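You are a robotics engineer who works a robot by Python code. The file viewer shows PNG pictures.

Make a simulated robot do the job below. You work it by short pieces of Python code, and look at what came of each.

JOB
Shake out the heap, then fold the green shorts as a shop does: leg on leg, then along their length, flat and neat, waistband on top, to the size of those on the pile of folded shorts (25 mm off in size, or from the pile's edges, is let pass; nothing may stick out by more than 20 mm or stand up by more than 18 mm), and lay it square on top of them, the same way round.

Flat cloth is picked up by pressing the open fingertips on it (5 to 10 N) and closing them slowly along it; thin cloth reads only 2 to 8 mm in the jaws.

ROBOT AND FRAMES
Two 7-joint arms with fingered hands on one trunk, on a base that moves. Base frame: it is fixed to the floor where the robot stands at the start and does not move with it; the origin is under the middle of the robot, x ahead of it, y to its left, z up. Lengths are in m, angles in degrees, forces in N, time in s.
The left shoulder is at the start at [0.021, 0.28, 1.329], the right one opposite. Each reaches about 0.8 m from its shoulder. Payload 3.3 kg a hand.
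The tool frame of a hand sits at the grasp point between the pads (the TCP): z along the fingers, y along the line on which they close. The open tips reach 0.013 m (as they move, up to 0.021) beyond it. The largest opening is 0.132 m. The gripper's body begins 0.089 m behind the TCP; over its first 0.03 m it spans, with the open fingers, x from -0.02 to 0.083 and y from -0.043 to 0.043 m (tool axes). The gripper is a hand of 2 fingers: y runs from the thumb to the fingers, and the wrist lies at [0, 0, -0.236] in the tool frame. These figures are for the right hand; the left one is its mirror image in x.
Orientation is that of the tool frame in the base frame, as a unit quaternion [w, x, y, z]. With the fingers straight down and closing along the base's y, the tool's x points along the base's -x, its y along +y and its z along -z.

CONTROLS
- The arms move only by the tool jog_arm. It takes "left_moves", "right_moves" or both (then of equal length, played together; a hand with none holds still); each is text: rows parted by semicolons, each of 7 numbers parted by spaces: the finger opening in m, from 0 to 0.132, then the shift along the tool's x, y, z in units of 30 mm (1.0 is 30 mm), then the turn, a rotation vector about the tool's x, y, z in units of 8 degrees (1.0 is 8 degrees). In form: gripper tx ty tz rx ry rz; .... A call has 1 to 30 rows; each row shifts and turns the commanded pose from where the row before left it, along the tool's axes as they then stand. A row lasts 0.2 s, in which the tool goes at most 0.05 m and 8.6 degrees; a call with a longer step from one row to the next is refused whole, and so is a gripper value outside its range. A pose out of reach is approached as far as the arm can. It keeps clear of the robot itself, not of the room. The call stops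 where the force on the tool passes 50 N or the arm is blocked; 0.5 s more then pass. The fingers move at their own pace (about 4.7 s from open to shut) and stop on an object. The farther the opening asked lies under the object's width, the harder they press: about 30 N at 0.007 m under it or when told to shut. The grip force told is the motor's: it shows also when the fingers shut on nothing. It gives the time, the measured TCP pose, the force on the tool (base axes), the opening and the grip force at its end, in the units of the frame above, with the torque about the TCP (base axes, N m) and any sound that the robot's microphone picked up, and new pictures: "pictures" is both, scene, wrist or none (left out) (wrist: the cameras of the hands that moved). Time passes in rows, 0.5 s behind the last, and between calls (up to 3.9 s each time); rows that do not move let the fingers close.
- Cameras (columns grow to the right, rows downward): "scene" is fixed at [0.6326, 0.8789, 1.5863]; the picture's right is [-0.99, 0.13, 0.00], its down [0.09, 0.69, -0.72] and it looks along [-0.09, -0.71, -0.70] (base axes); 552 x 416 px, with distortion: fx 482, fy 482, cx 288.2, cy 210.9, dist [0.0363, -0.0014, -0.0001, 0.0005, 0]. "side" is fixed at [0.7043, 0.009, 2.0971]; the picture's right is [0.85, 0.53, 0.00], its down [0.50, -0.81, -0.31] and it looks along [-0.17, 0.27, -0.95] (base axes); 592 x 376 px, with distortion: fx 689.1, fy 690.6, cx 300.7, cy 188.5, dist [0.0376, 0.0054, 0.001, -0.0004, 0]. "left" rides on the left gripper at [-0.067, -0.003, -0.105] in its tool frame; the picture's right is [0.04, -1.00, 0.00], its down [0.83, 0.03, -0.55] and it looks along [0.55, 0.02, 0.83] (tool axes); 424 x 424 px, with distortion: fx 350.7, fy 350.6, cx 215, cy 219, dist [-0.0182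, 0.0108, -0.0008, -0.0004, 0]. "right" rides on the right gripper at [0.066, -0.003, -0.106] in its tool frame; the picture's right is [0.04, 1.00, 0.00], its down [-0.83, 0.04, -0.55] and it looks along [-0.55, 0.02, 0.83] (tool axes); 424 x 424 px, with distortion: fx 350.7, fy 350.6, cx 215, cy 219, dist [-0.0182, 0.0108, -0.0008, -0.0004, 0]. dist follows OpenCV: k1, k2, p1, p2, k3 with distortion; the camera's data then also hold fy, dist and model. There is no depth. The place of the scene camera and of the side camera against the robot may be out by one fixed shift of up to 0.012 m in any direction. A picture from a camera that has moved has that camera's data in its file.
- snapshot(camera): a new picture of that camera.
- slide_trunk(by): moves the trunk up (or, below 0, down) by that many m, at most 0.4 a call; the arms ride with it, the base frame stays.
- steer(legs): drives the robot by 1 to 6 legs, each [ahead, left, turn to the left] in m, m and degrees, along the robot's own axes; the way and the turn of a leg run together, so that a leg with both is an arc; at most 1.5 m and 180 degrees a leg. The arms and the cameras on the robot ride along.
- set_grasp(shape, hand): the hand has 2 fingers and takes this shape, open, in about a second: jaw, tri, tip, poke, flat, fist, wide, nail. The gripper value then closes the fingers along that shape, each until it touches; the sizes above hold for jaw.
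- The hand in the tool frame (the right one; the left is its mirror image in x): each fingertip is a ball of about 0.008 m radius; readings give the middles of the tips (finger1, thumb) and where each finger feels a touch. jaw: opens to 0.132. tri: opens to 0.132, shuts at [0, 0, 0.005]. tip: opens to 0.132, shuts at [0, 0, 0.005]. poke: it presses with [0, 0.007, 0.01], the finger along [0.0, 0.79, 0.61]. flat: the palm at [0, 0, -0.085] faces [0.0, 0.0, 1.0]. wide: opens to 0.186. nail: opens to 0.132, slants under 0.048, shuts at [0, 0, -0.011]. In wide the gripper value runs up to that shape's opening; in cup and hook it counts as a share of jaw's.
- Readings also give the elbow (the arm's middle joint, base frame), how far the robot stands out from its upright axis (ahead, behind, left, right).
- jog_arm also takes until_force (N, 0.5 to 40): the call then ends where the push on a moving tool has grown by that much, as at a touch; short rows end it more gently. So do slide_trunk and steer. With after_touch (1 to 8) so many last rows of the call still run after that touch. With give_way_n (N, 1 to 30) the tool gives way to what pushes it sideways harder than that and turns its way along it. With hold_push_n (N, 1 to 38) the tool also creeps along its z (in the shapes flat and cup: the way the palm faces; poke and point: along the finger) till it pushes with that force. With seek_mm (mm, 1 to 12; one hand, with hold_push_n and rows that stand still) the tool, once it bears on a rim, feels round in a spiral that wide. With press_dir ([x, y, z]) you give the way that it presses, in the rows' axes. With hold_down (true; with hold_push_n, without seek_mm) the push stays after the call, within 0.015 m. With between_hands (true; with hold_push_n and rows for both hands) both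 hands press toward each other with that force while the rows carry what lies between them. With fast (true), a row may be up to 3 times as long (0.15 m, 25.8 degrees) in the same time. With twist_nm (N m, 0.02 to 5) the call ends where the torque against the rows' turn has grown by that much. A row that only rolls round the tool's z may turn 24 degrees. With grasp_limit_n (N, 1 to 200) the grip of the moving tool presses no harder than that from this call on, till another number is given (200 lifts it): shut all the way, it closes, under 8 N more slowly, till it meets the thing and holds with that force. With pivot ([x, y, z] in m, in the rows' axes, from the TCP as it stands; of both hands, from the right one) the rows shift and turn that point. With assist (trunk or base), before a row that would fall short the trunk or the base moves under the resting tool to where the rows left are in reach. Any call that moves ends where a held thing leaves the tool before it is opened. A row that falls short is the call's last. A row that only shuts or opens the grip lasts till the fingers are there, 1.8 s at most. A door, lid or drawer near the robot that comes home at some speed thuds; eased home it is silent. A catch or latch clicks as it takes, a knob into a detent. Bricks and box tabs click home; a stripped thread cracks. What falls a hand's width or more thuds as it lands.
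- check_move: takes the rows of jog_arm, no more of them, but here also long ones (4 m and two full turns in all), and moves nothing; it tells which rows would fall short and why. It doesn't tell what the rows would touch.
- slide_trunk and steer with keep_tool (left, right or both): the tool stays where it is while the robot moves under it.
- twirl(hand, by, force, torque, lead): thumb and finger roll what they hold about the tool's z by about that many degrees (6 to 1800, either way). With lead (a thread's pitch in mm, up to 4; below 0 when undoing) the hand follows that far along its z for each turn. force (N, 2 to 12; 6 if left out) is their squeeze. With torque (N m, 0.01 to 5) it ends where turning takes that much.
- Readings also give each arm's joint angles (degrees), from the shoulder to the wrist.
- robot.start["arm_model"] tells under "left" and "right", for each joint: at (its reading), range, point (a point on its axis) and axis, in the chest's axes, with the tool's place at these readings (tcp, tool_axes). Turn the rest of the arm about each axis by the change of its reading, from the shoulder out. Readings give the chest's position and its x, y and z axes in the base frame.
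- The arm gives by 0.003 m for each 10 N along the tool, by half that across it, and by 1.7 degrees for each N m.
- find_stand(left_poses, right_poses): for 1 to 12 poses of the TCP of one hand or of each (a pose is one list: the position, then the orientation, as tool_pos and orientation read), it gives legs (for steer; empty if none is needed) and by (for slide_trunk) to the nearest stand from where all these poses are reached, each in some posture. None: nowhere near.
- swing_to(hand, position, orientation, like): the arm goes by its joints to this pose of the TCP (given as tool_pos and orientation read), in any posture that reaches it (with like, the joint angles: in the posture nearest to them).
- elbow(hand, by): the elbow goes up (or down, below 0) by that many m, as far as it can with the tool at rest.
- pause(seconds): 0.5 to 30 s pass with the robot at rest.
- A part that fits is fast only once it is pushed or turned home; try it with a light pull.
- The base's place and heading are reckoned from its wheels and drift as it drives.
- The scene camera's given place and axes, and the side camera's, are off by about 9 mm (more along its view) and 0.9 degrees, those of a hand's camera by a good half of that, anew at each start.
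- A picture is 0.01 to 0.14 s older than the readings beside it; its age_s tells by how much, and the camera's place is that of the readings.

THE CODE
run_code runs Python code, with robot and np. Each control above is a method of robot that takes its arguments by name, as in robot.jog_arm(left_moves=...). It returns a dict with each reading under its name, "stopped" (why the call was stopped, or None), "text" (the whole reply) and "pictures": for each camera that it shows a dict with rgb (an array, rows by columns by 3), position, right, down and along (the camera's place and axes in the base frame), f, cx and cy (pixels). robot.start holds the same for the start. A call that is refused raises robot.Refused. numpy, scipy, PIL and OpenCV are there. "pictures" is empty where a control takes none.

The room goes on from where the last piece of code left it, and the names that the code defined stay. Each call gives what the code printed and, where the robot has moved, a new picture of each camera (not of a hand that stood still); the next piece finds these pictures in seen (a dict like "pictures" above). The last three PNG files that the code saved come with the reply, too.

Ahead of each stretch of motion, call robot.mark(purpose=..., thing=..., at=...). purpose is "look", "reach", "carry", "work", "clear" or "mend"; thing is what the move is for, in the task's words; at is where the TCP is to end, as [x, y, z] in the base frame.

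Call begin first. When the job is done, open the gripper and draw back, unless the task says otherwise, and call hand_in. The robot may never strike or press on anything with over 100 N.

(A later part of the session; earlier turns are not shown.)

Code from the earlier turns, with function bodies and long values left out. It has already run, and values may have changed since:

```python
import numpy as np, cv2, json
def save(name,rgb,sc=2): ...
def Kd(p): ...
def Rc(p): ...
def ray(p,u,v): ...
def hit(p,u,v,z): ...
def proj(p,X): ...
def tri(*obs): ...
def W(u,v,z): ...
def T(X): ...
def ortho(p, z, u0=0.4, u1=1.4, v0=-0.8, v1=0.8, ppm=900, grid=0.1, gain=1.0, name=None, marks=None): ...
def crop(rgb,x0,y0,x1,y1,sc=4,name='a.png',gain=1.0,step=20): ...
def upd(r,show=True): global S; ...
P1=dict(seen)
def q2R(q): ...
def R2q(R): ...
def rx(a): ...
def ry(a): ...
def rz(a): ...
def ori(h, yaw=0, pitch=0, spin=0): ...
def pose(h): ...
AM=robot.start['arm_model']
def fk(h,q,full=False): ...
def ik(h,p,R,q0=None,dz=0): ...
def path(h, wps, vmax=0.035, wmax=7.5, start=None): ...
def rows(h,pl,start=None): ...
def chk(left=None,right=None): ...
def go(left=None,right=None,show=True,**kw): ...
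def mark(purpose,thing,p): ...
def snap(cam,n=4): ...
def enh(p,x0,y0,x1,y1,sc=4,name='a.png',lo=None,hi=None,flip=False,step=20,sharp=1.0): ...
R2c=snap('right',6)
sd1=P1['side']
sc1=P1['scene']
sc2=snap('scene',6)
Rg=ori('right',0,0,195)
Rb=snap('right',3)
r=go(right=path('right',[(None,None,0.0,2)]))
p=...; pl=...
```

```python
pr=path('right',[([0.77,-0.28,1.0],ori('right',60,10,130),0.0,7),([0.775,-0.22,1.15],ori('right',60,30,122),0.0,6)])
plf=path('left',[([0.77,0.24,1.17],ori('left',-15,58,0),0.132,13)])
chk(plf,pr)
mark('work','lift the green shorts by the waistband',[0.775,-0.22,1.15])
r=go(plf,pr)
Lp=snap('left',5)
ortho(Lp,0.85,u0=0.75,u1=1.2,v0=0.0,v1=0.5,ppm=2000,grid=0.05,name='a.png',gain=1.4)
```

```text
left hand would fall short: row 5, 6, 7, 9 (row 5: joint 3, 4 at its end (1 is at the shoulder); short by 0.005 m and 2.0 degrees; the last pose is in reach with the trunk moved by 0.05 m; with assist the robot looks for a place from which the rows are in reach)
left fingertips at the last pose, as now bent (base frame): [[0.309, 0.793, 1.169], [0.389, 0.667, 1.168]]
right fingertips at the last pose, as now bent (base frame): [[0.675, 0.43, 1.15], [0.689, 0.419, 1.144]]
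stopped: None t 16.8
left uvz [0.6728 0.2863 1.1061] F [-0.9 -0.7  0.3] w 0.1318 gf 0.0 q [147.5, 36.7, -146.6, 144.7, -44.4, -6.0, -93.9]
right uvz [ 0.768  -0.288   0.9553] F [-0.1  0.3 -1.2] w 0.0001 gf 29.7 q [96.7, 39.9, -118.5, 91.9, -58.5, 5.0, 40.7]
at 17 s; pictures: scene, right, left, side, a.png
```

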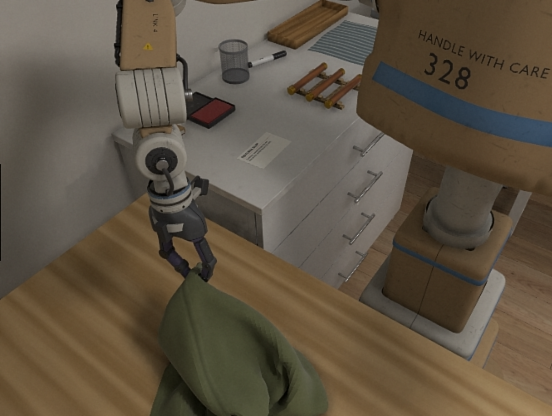

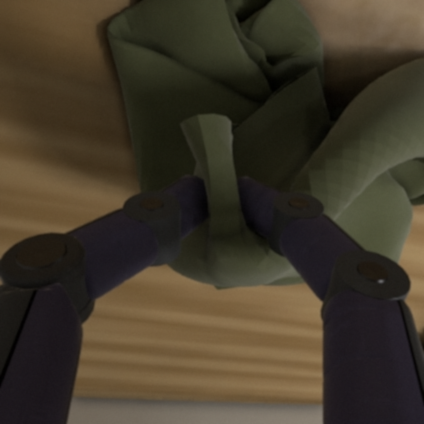

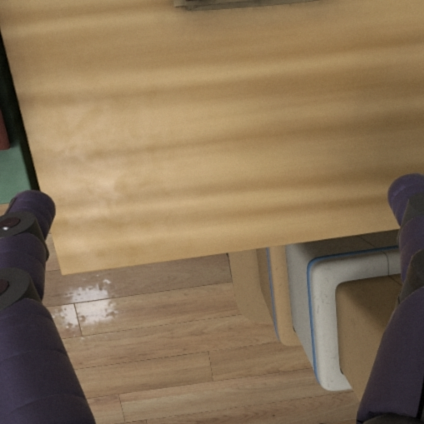

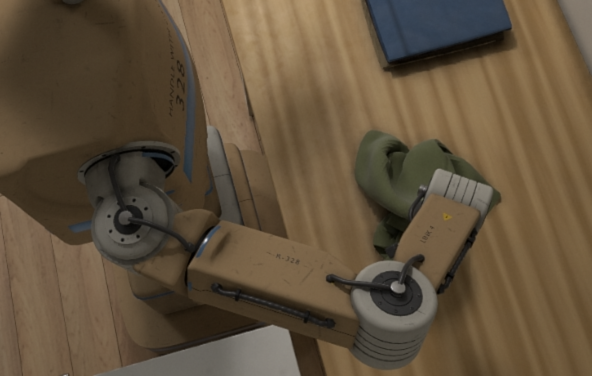

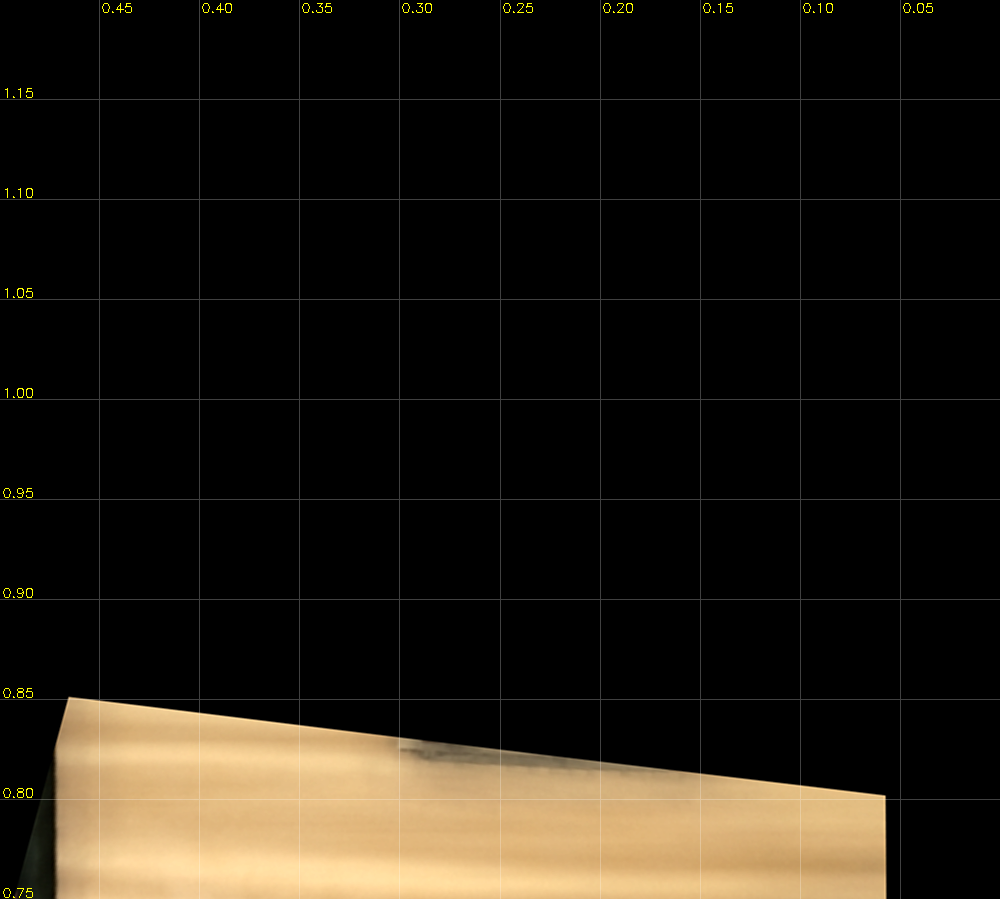

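```python
print(r['text'][:400])
_go=go
def go(left=None,right=None,force=False,**kw):
    if not force:
        n=max(len(left or []),len(right or []))
        k={}
        if left: k['left_moves']=rows('left',(left+[left[-1]]*n)[:min(n,30)])
        if right: k['right_moves']=rows('right',(right+[right[-1]]*n)[:min(n,30)])
        t=robot.check_move(**k)['text']
        if not t.startswith('every row'): raise RuntimeError(t)
    return _go(left,right,**kw)
Rb=snap('right',5)
enh(Rb,80,0,424,300,3.5,'a.png',8,90,flip=True)
```

```text
clock: 16.8
left_tool_pos: [0.2458, 0.6886, 1.1061]
left_orientation: [0.17, -0.357, 0.917, 0.047]
left_wrist_force: [-0.1, -1.1, 0.3]
left_wrist_torque: [0.16, -0.02, 0.05]
left_grip_width: 0.1318
left_gripper_force: 0.0
left_shape: jaw
left_fingertips: [[0.0, 0.0744, 0.0053], [0.0002, -0.075, 0.0046]]
left_joint angles: [147.5, 36.7, -146.6, 144.7, -44.4, -6.0, -93.9]
left_elbow: [0.014, 0.683,
at 17 s; pictures: a.png
```

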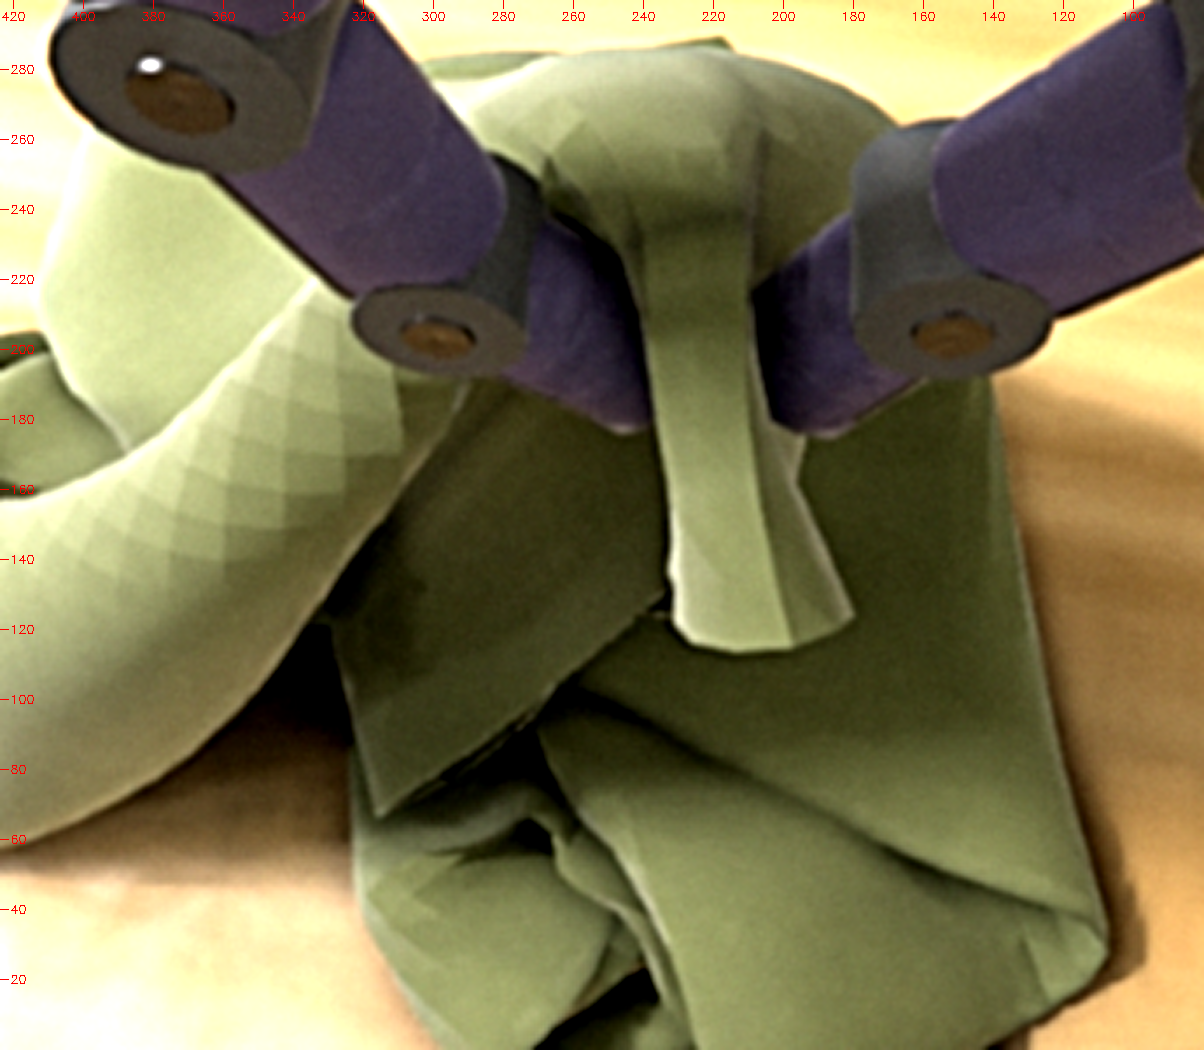

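```python
pr=path('right',[([0.77,-0.27,1.05],ori('right',60,16,128),0.0,4),([0.775,-0.21,1.19],ori('right',60,34,120),0.0,6)])
plf=path('left',[([0.76,0.27,1.10],ori('left',-12,26,0),0.132,4),([0.88,0.22,1.12],ori('left',-15,44,10),0.132,6)])
mark('work','lift the green shorts by the waistband',[0.775,-0.21,1.19])
r=go(plf,pr)
Lp=snap('left',5)
ortho(Lp,0.85,u0=0.75,u1=1.2,v0=0.0,v1=0.5,ppm=2000,grid=0.05,name='a.png',gain=1.4)
```

```text
stopped: None t 19.8
left uvz [0.8794 0.2206 1.12  ] F [-1.6 -1.4  0.4] w 0.1318 gf 0.0 q [116.2, 36.1, -123.1, 111.0, -42.3, -23.7, -115.7]
right uvz [ 0.7762 -0.2104  1.1909] F [-0.1 -0.2 -2.4] w 0.0004 gf 29.7 q [117.5, 55.8, -99.5, 111.5, -60.6, 18.7, 65.8]
at 20 s; pictures: scene, right, left, side, a.png
```

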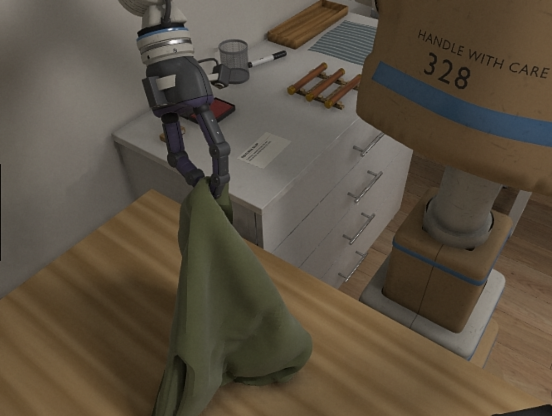

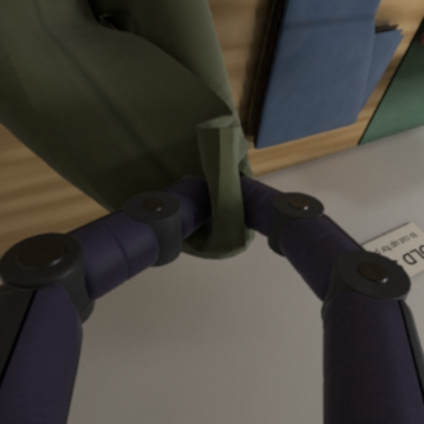

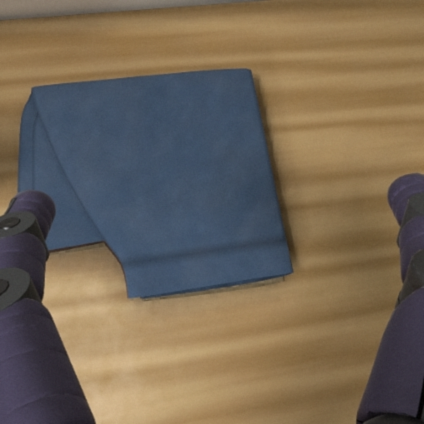

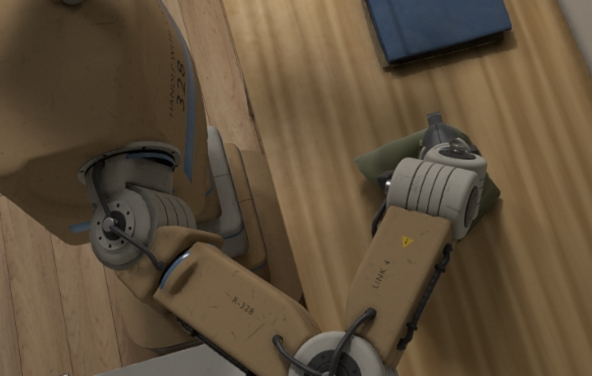

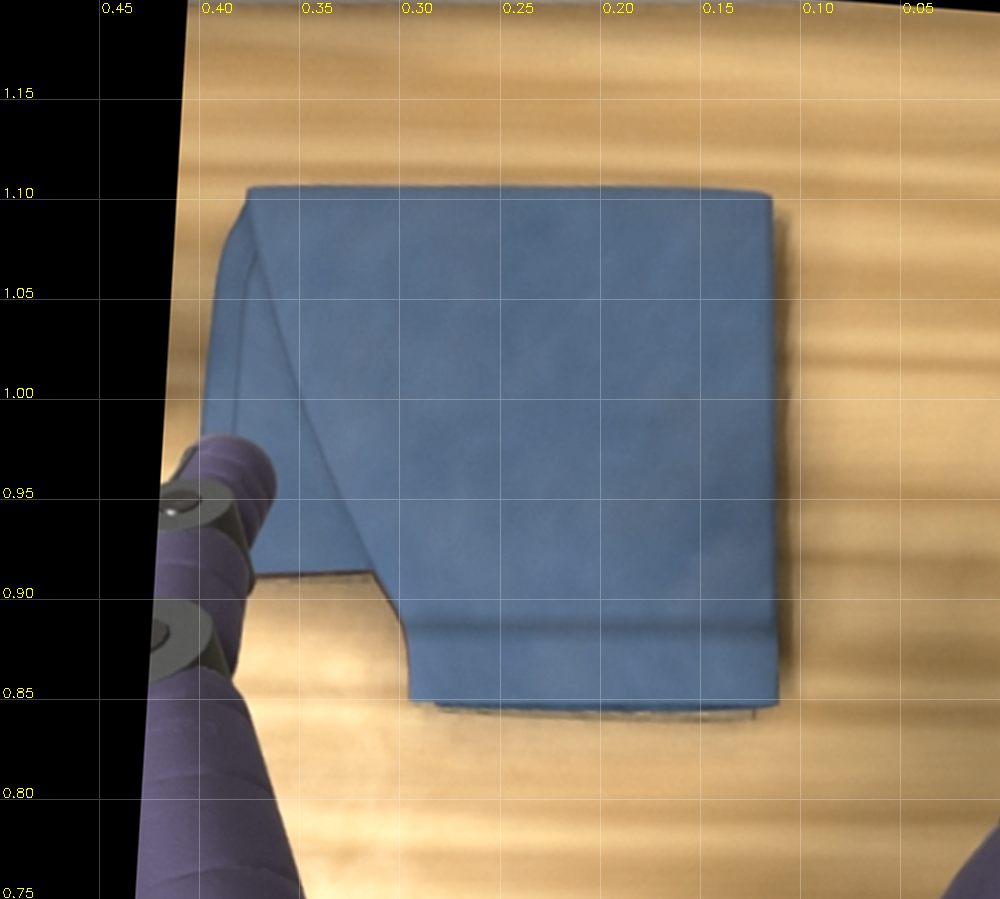

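```python
Rs=snap('right',4); enh(Rs,340,200,424,300,8,'b.png',20,140,flip=True)
p=[0.80,-0.13,1.42]
pr=path('right',[(p,ori('right',55,65,115),0.0,14)])
plf=path('left',[([0.79,0.17,1.20],ori('left',-45,65,5),0.09,6),([0.70,0.10,1.29],ori('left',-62,92,0),0.09,8)])
mark('work','lift the green shorts by the waistband',p)
r=go(plf,pr)
La=snap('left',5);enh(La,0,0,424,424,2.4,'a.png',8,130)
```

```text
Traceback (most recent call last):
  File "code17", line 7, in <module>
    r=go(plf,pr)
  File "code15", line 11, in go
    if not t.startswith('every row'): raise RuntimeError(t)
                                      ^^^^^^^^^^^^^^^^^^^^^
RuntimeError: left hand would fall short: row 9, 10, 11, 12, 13, 14 (row 9: joint 3, 7 at its end (1 is at the shoulder); short by 0.008 m and 2.0 degrees; another posture of the arm reaches the last pose; with assist the robot looks for a place from which the rows are in reach)
left fingertips at the last pose, as now bent (base frame): [[0.424, 0.652, 1.29], [0.386, 0.508, 1.289]]
right fingertips at the last pose, as now bent (base frame): [[0.63, 0.509, 1.429], [0.639, 0.502, 1.415]]
at 21 s; pictures: scene, side, b.png
```

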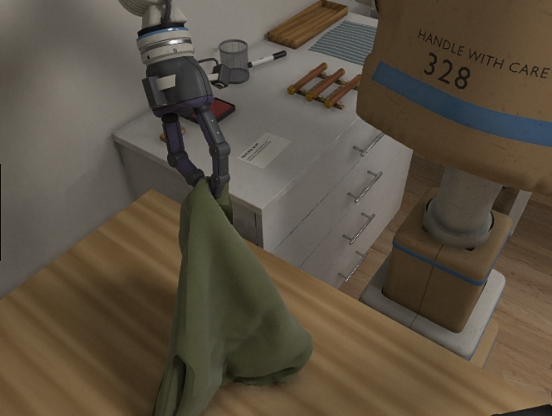

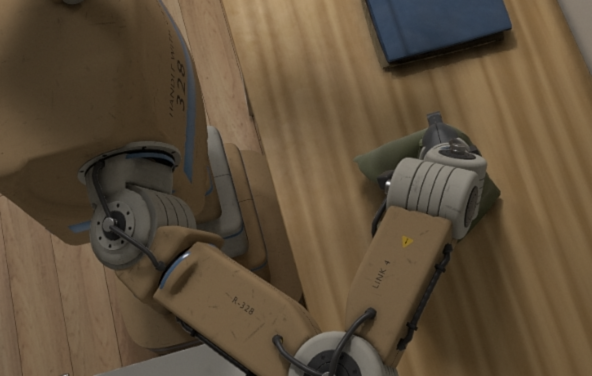

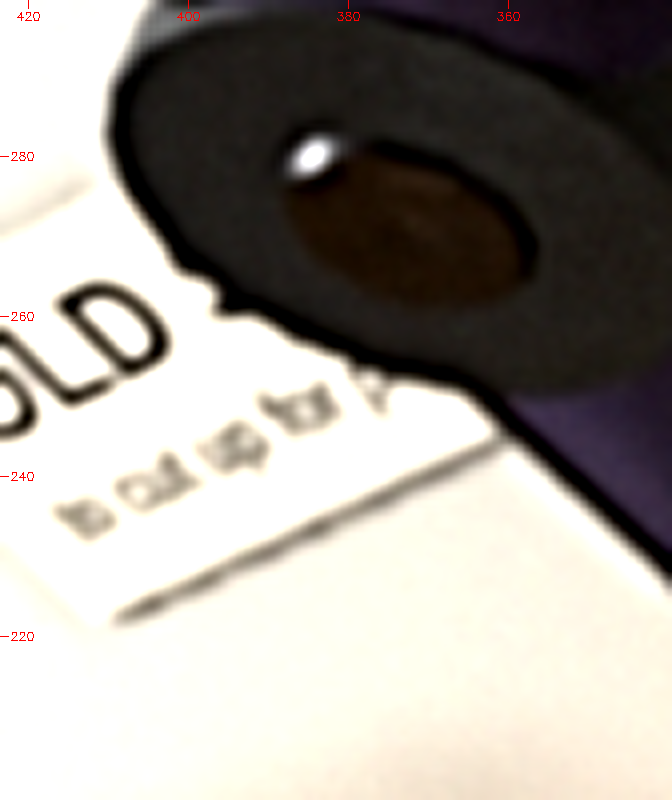

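```python
rng=np.random.default_rng(0)
def iks(h,p,R,n=12,dz=0):
    rg=np.array(AM[h]['range']);out=[]
    for i in range(n):
        q0=None if i==0 else rng.uniform(rg[:,0],rg[:,1])
        q,e,a=ik(h,np.array(p,float),R,q0,dz)
        if e<1 and a<0.5:
            _,_,pts,_=fk(h,q,True);out.append((i,q,pts[3].round(2)))
    return out
for spin in (0,60,90,180):
    print('spin',spin)
    for o in iks('left',[0.70,0.10,1.29],ori('left',-62,92,spin),6): print(o)
for spin in (0,30,60):
  for pit,yaw in ((70,-60),(80,-50)):
    print(spin,pit,yaw,ik('left',np.array([0.72,0.08,1.27]),ori('left',yaw,pit,spin)))
```

```text
spin 0
spin 60
spin 90
spin 180
0 70 -60 (array([ 117.,   58., -110.,  139.,  -16.,  -14., -162.]), np.float64(0.0), np.float64(0.0))
0 80 -50 (array([  81.,   59.,  -75.,  142.,  -22.,  -26., -170.]), np.float64(12.7), np.float64(4.6))
30 70 -60 (array([ 118.,   58., -110.,  139.,  -16.,  -14., -132.]), np.float64(0.0), np.float64(0.0))
30 80 -50 (array([ 106.,   59., -112.,  142.,    2.,  -27., -146.]), np.float64(12.3), np.float64(4.3))
60 70 -60 (array([ 118.,   58., -110.,  139.,  -15.,  -14., -102.]), np.float64(0.0), np.float64(0.0))
60 80 -50 (array([ 106.,   59., -112.,  142.,    2.,  -27., -116.]), np.float64(12.3), np.float64(4.3))
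at 21 s; pictures: none, as the robot has not moved
```

```python
p=[0.80,-0.16,1.42]
pr=path('right',[(p,ori('right',50,65,115),0.0,12)])
plf=path('left',[([0.82,0.17,1.19],ori('left',-45,62,20),0.09,6),([0.745,0.08,1.27],ori('left',-72,88,25),0.09,6)])
mark('work','lift the green shorts by the waistband',p)
r=go(plf,pr)
La=snap('left',5);enh(La,0,0,424,424,2.4,'a.png',8,130)
```

```text
stopped: None t 24.8
left uvz [0.7449 0.0797 1.2685] F [-1.4 -2.1 -0.1] w 0.0868 gf 0.0 q [100.5, 58.5, -117.3, 124.5, 15.7, 8.1, -161.4]
right uvz [ 0.7998 -0.1598  1.4198] F [-0.2 -0.7 -2.9] w 0.0003 gf 30.0 q [126.6, 58.1, -82.1, 110.6, -51.9, 16.3, 91.5]
at 25 s; pictures: scene, right, left, side, a.png
```

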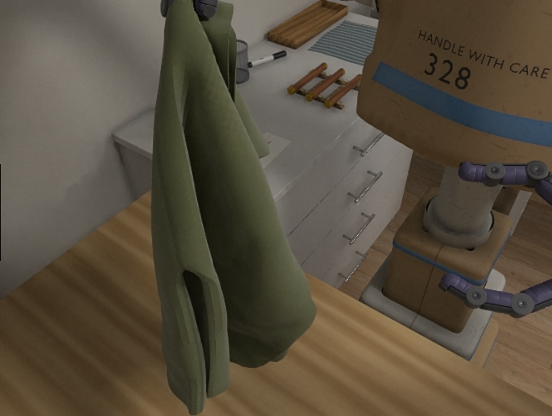

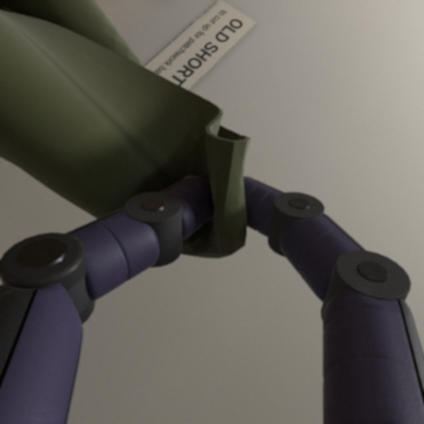

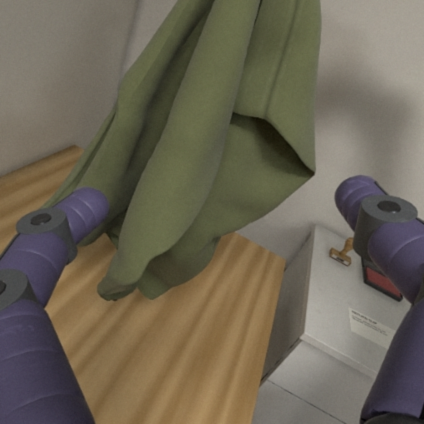

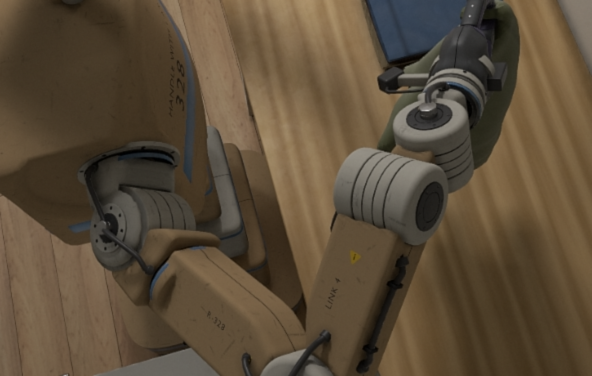

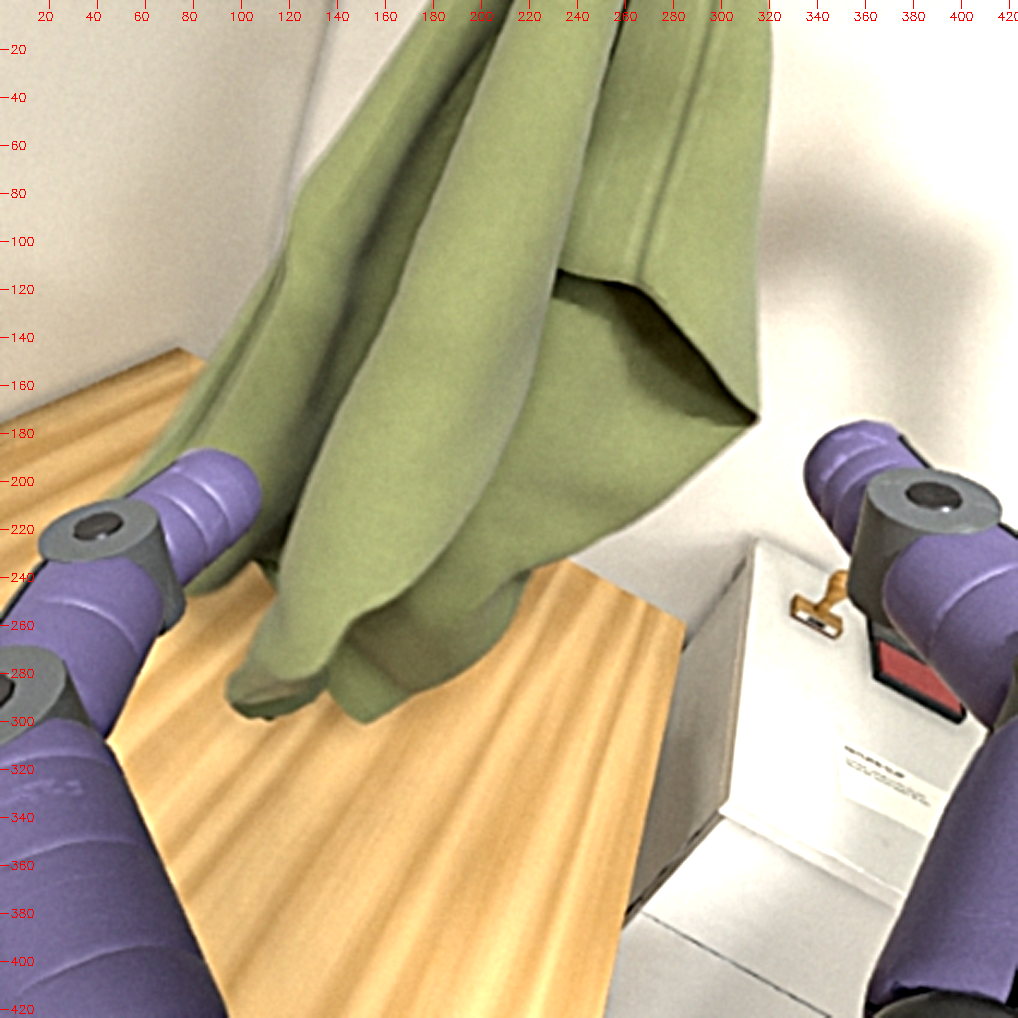

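```python
Sa=snap('scene',6);Ra=snap('right',4)
enh(Sa,140,0,330,200,5,'a.png',10,125,step=10)
enh(La,210,0,340,240,4.5,'b.png',20,170,step=10)
enh(Ra,0,0,300,270,3.5,'c.png',5,100)
X,e=tri((La,315,174),(Sa,269,154));print(T(X),e)
X,e=tri((La,315,174),(Sa,248,79));print(T(X),e)
for nm,(u_,v_) in dict(c=(315,174),st=(266,118),s2=(232,112),low=(237,230)).items():
    o,rr=ray(La,u_,v_)
    print(nm,[(T(o+rr*d).round(3).tolist(),proj(Sa,o+rr*d).round(0).tolist()) for d in (0.26,0.30,0.34,0.38,0.42)])
```

```text
[ 0.68820603 -0.17104354  1.21326119] [0.0005, 0.0005]
[ 0.66280082 -0.22547549  1.23771568] [0.0445, 0.0445]
c [([0.703, -0.059, 1.251], [[342.0, 169.0]]), ([0.698, -0.096, 1.239], [[315.0, 163.0]]), ([0.693, -0.134, 1.226], [[291.0, 158.0]]), ([0.688, -0.172, 1.213], [[269.0, 153.0]]), ([0.683, -0.209, 1.201], [[249.0, 149.0]])]
st [([0.753, -0.066, 1.268], [[312.0, 179.0]]), ([0.755, -0.104, 1.258], [[280.0, 174.0]]), ([0.758, -0.143, 1.248], [[251.0, 169.0]]), ([0.76, -0.182, 1.238], [[224.0, 164.0]]), ([0.763, -0.22, 1.228], [[199.0, 160.0]])]
s2 [([0.776, -0.061, 1.262], [[303.0, 197.0]]), ([0.782, -0.099, 1.251], [[269.0, 194.0]]), ([0.788, -0.137, 1.24], [[238.0, 191.0]]), ([0.794, -0.175, 1.229], [[209.0, 188.0]]), ([0.8, -0.213, 1.218], [[182.0, 186.0]])]
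low [([0.732, -0.034, 1.194], [[344.0, 230.0]]), ([0.732, -0.068, 1.173], [[318.0, 230.0]]), ([0.731, -0.102, 1.151], [[295.0, 230.0]]), ([0.73, -0.135, 1.13], [[273.0, 230.0]]), ([0.729, -0.169, 1.109], [[254.0, 230.0]])]
at 27 s; pictures: a.png, b.png, c.png
```

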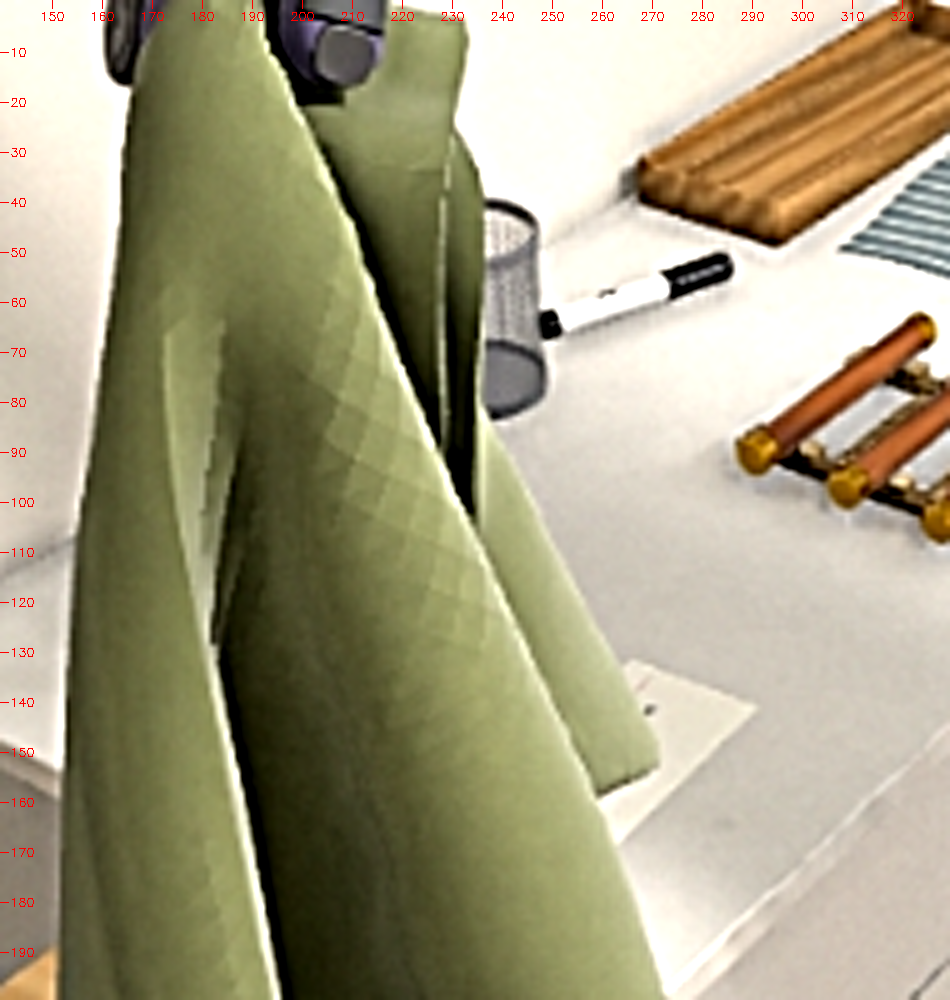

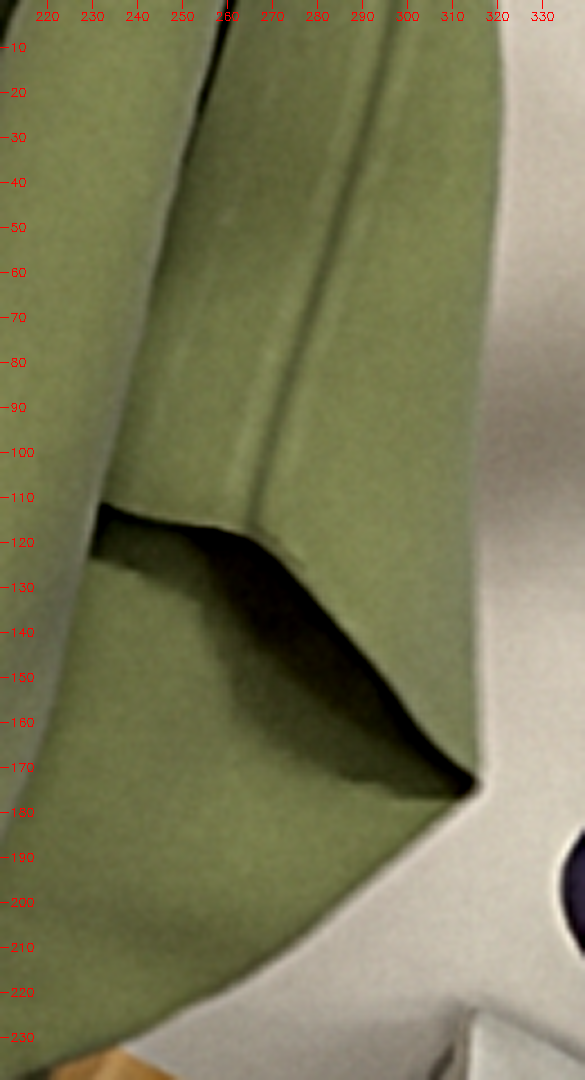

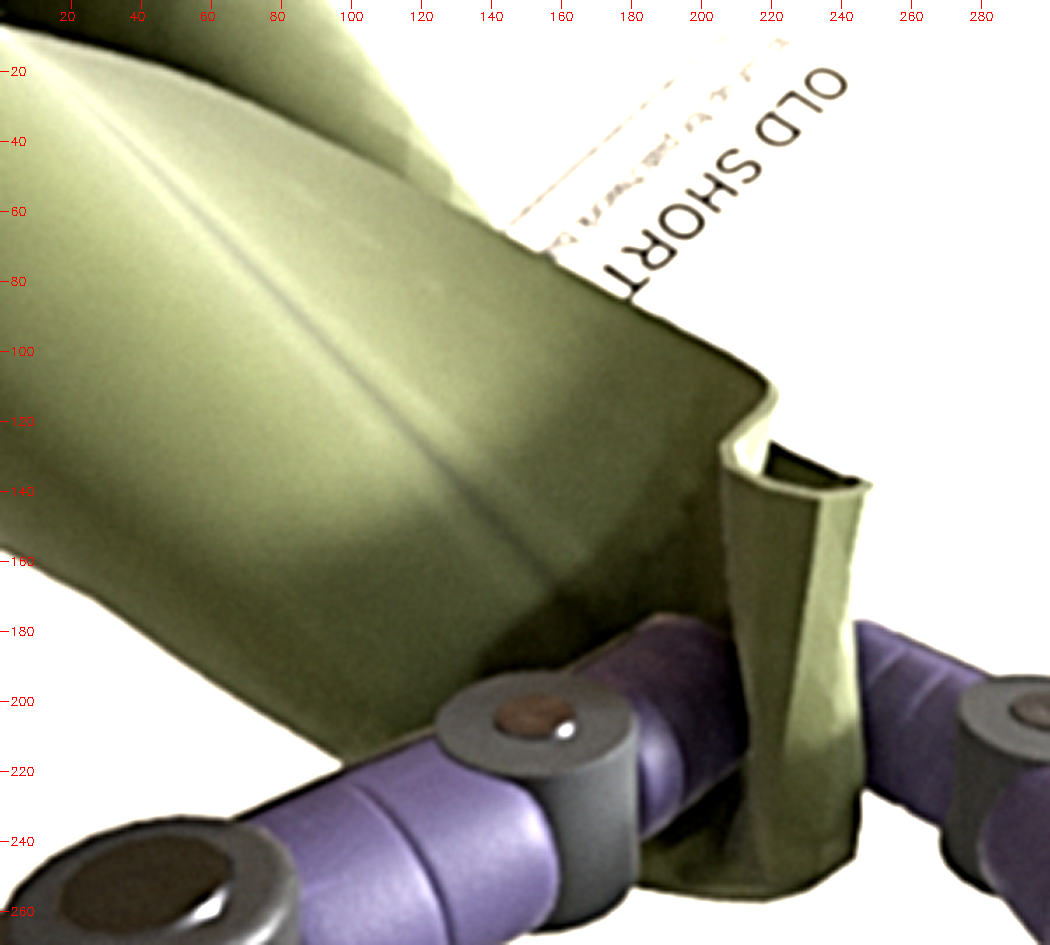

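```python
p=[0.82,-0.17,1.42]
pr=path('right',[(p,ori('right',-8,65,115),0.0,12)])
mark('work','turn the waistband toward the left hand',p)
r=go(None,pr)
La=snap('left',6);enh(La,60,0,380,330,3.2,'a.png',15,160)
Sa=snap('scene',6);enh(Sa,100,0,400,416,2.6,'b.png',10,125)
```

```text
stopped: None t 30.6
left uvz [0.7445 0.0807 1.269 ] F [-1.5 -2.2  0. ] w 0.0868 gf 0.1 q [100.6, 58.5, -117.3, 124.5, 15.6, 8.0, -161.3]
right uvz [ 0.8197 -0.1689  1.4206] F [ 0.1 -0.  -2.4] w 0.0001 gf 29.5 q [157.8, 15.1, -111.1, 114.5, -77.5, -5.0, 167.3]
at 33 s; pictures: scene, right, side, a.png, b.png
```

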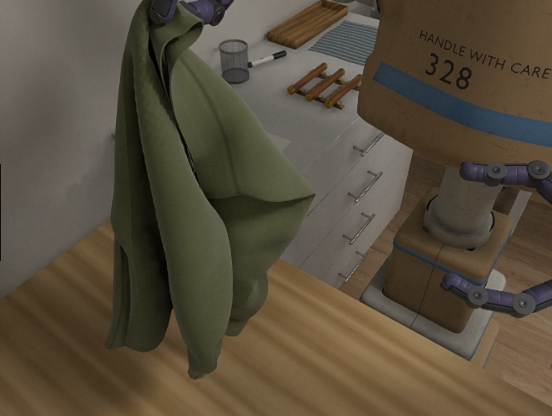

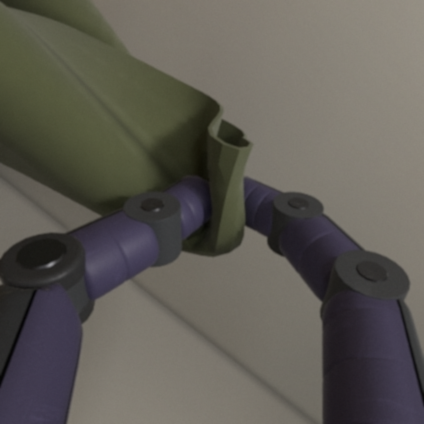

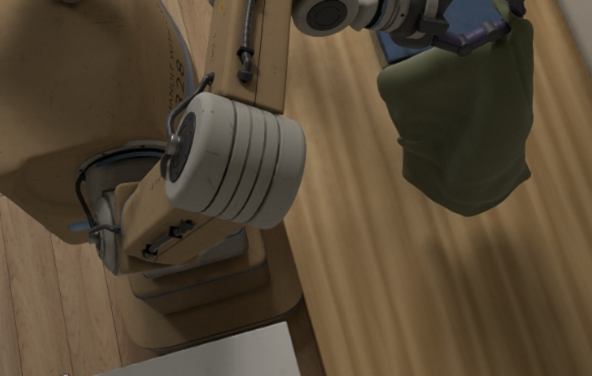

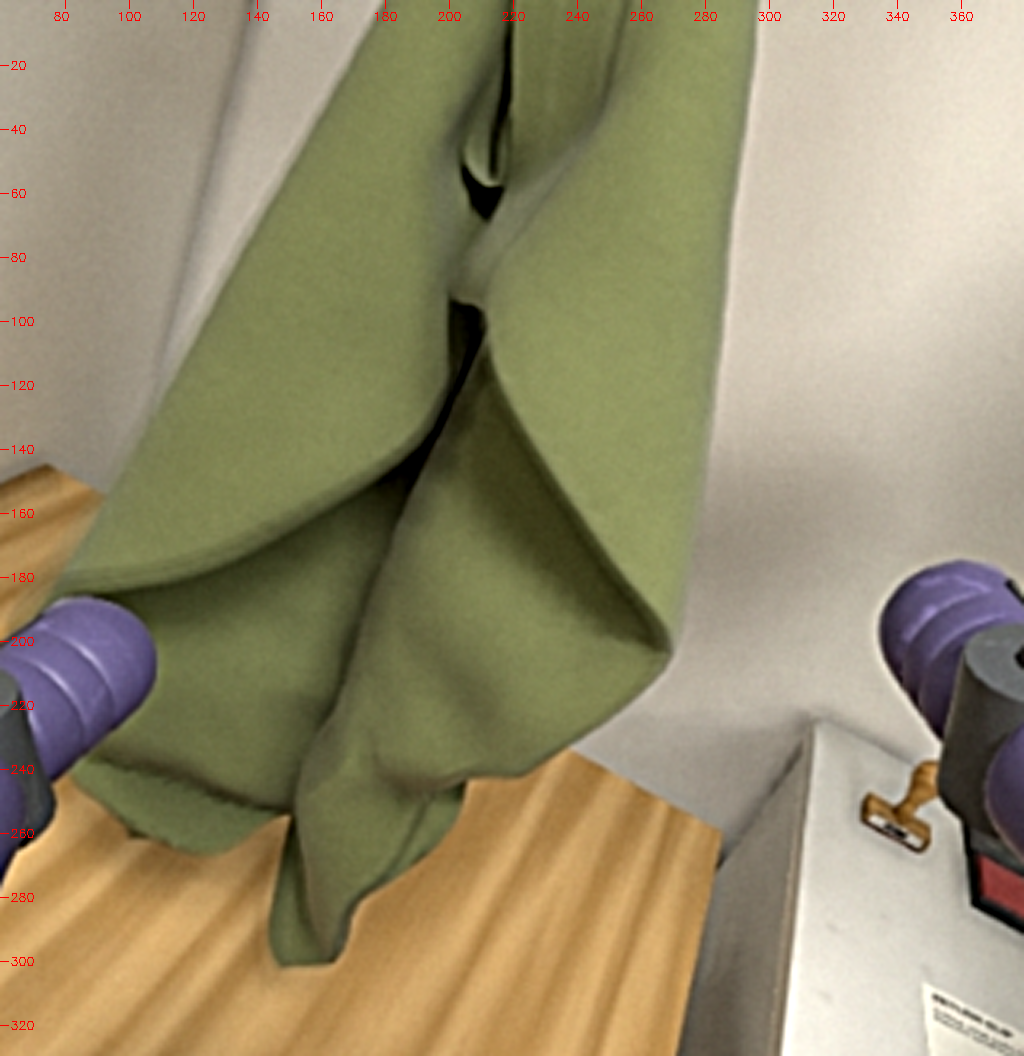

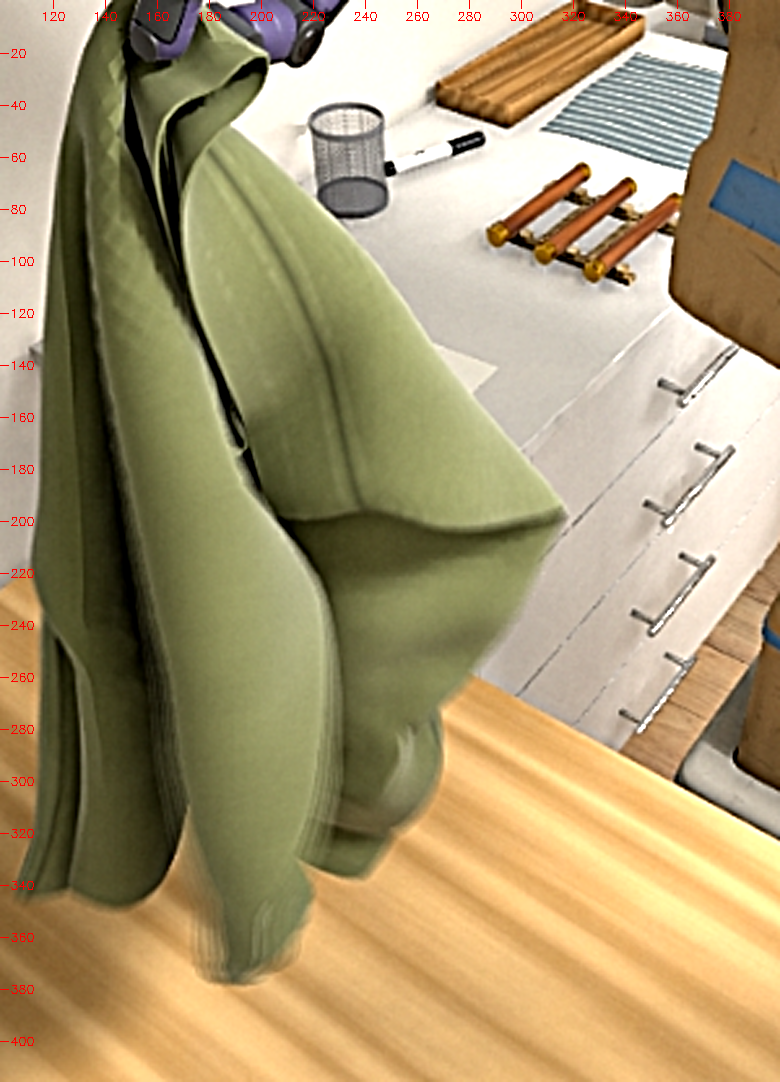

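```python
La=snap('left',6);Sa=snap('scene',6);Da=snap('side',3)
enh(La,150,0,310,220,5,'a.png',15,150,step=10)
enh(Sa,150,20,330,240,5,'b.png',10,125,step=10)
for nm,a,b in [('corner B',(200,93),(207,198)),('tip',(269,204),(317,197)),('corner A',(213,57),(191,173))]:
    X,e=tri((La,*a),(Sa,*b));print(nm,T(X).round(4),e,proj(Da,X).round(0))
def epi(pa,pt,pb,poly):
    # point of pa's pixel lying on polyline 'poly' of pb
    best=None
    poly=np.array(poly,float)
    for i in range(len(poly)-1):
        for t in np.linspace(0,1,40):
            q=poly[i]*(1-t)+poly[i+1]*t
            X,e=tri((pa,*pt),(pb,*q))
            o,rr=ray(pa,*pt);ee=np.linalg.norm(np.cross(X-o,rr))
            if best is None or ee<best[0]: best=(ee,T(X),q)
    return best[1].round(4),best[2].round(1),round(best[0],4)
for pt in [(207,198),(222,199),(237,197),(260,201),(285,204),(305,200)]:
    print(pt,epi(Sa,pt,La,[(200,93),(209,95),(212,102),(215,118),(232,150),(250,178),(269,204)]))
```

```text
corner B [ 0.8227 -0.1507  1.2418] [0.0049, 0.0049] [[469.  82.]]
tip [ 0.7169 -0.0802  1.2049] [0.0023, 0.0023] [[377.  69.]]
corner A [ 0.8272 -0.1633  1.2736] [0.0042, 0.0042] [[481.  78.]]
(207, 198) (array([ 0.7478, -0.2325,  1.1491]), array([249.1, 176.6]), np.float64(0.0))
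(222, 199) (array([ 0.7463, -0.2061,  1.1602]), array([249.5, 177.3]), np.float64(0.0))
(237, 197) (array([ 0.7282, -0.1961,  1.1554]), array([259.3, 190.7]), np.float64(0.0))
(260, 201) (array([ 0.7409, -0.1465,  1.1845]), array([251.9, 180.7]), np.float64(0.0))
(285, 204) (array([ 0.7477, -0.1039,  1.2077]), array([246.8, 173. ]), np.float64(0.0))
(305, 200) (array([ 0.7178, -0.096 ,  1.1955]), array([268.5, 203.3]), np.float64(0.0))
at 35 s; pictures: a.png, b.png
```

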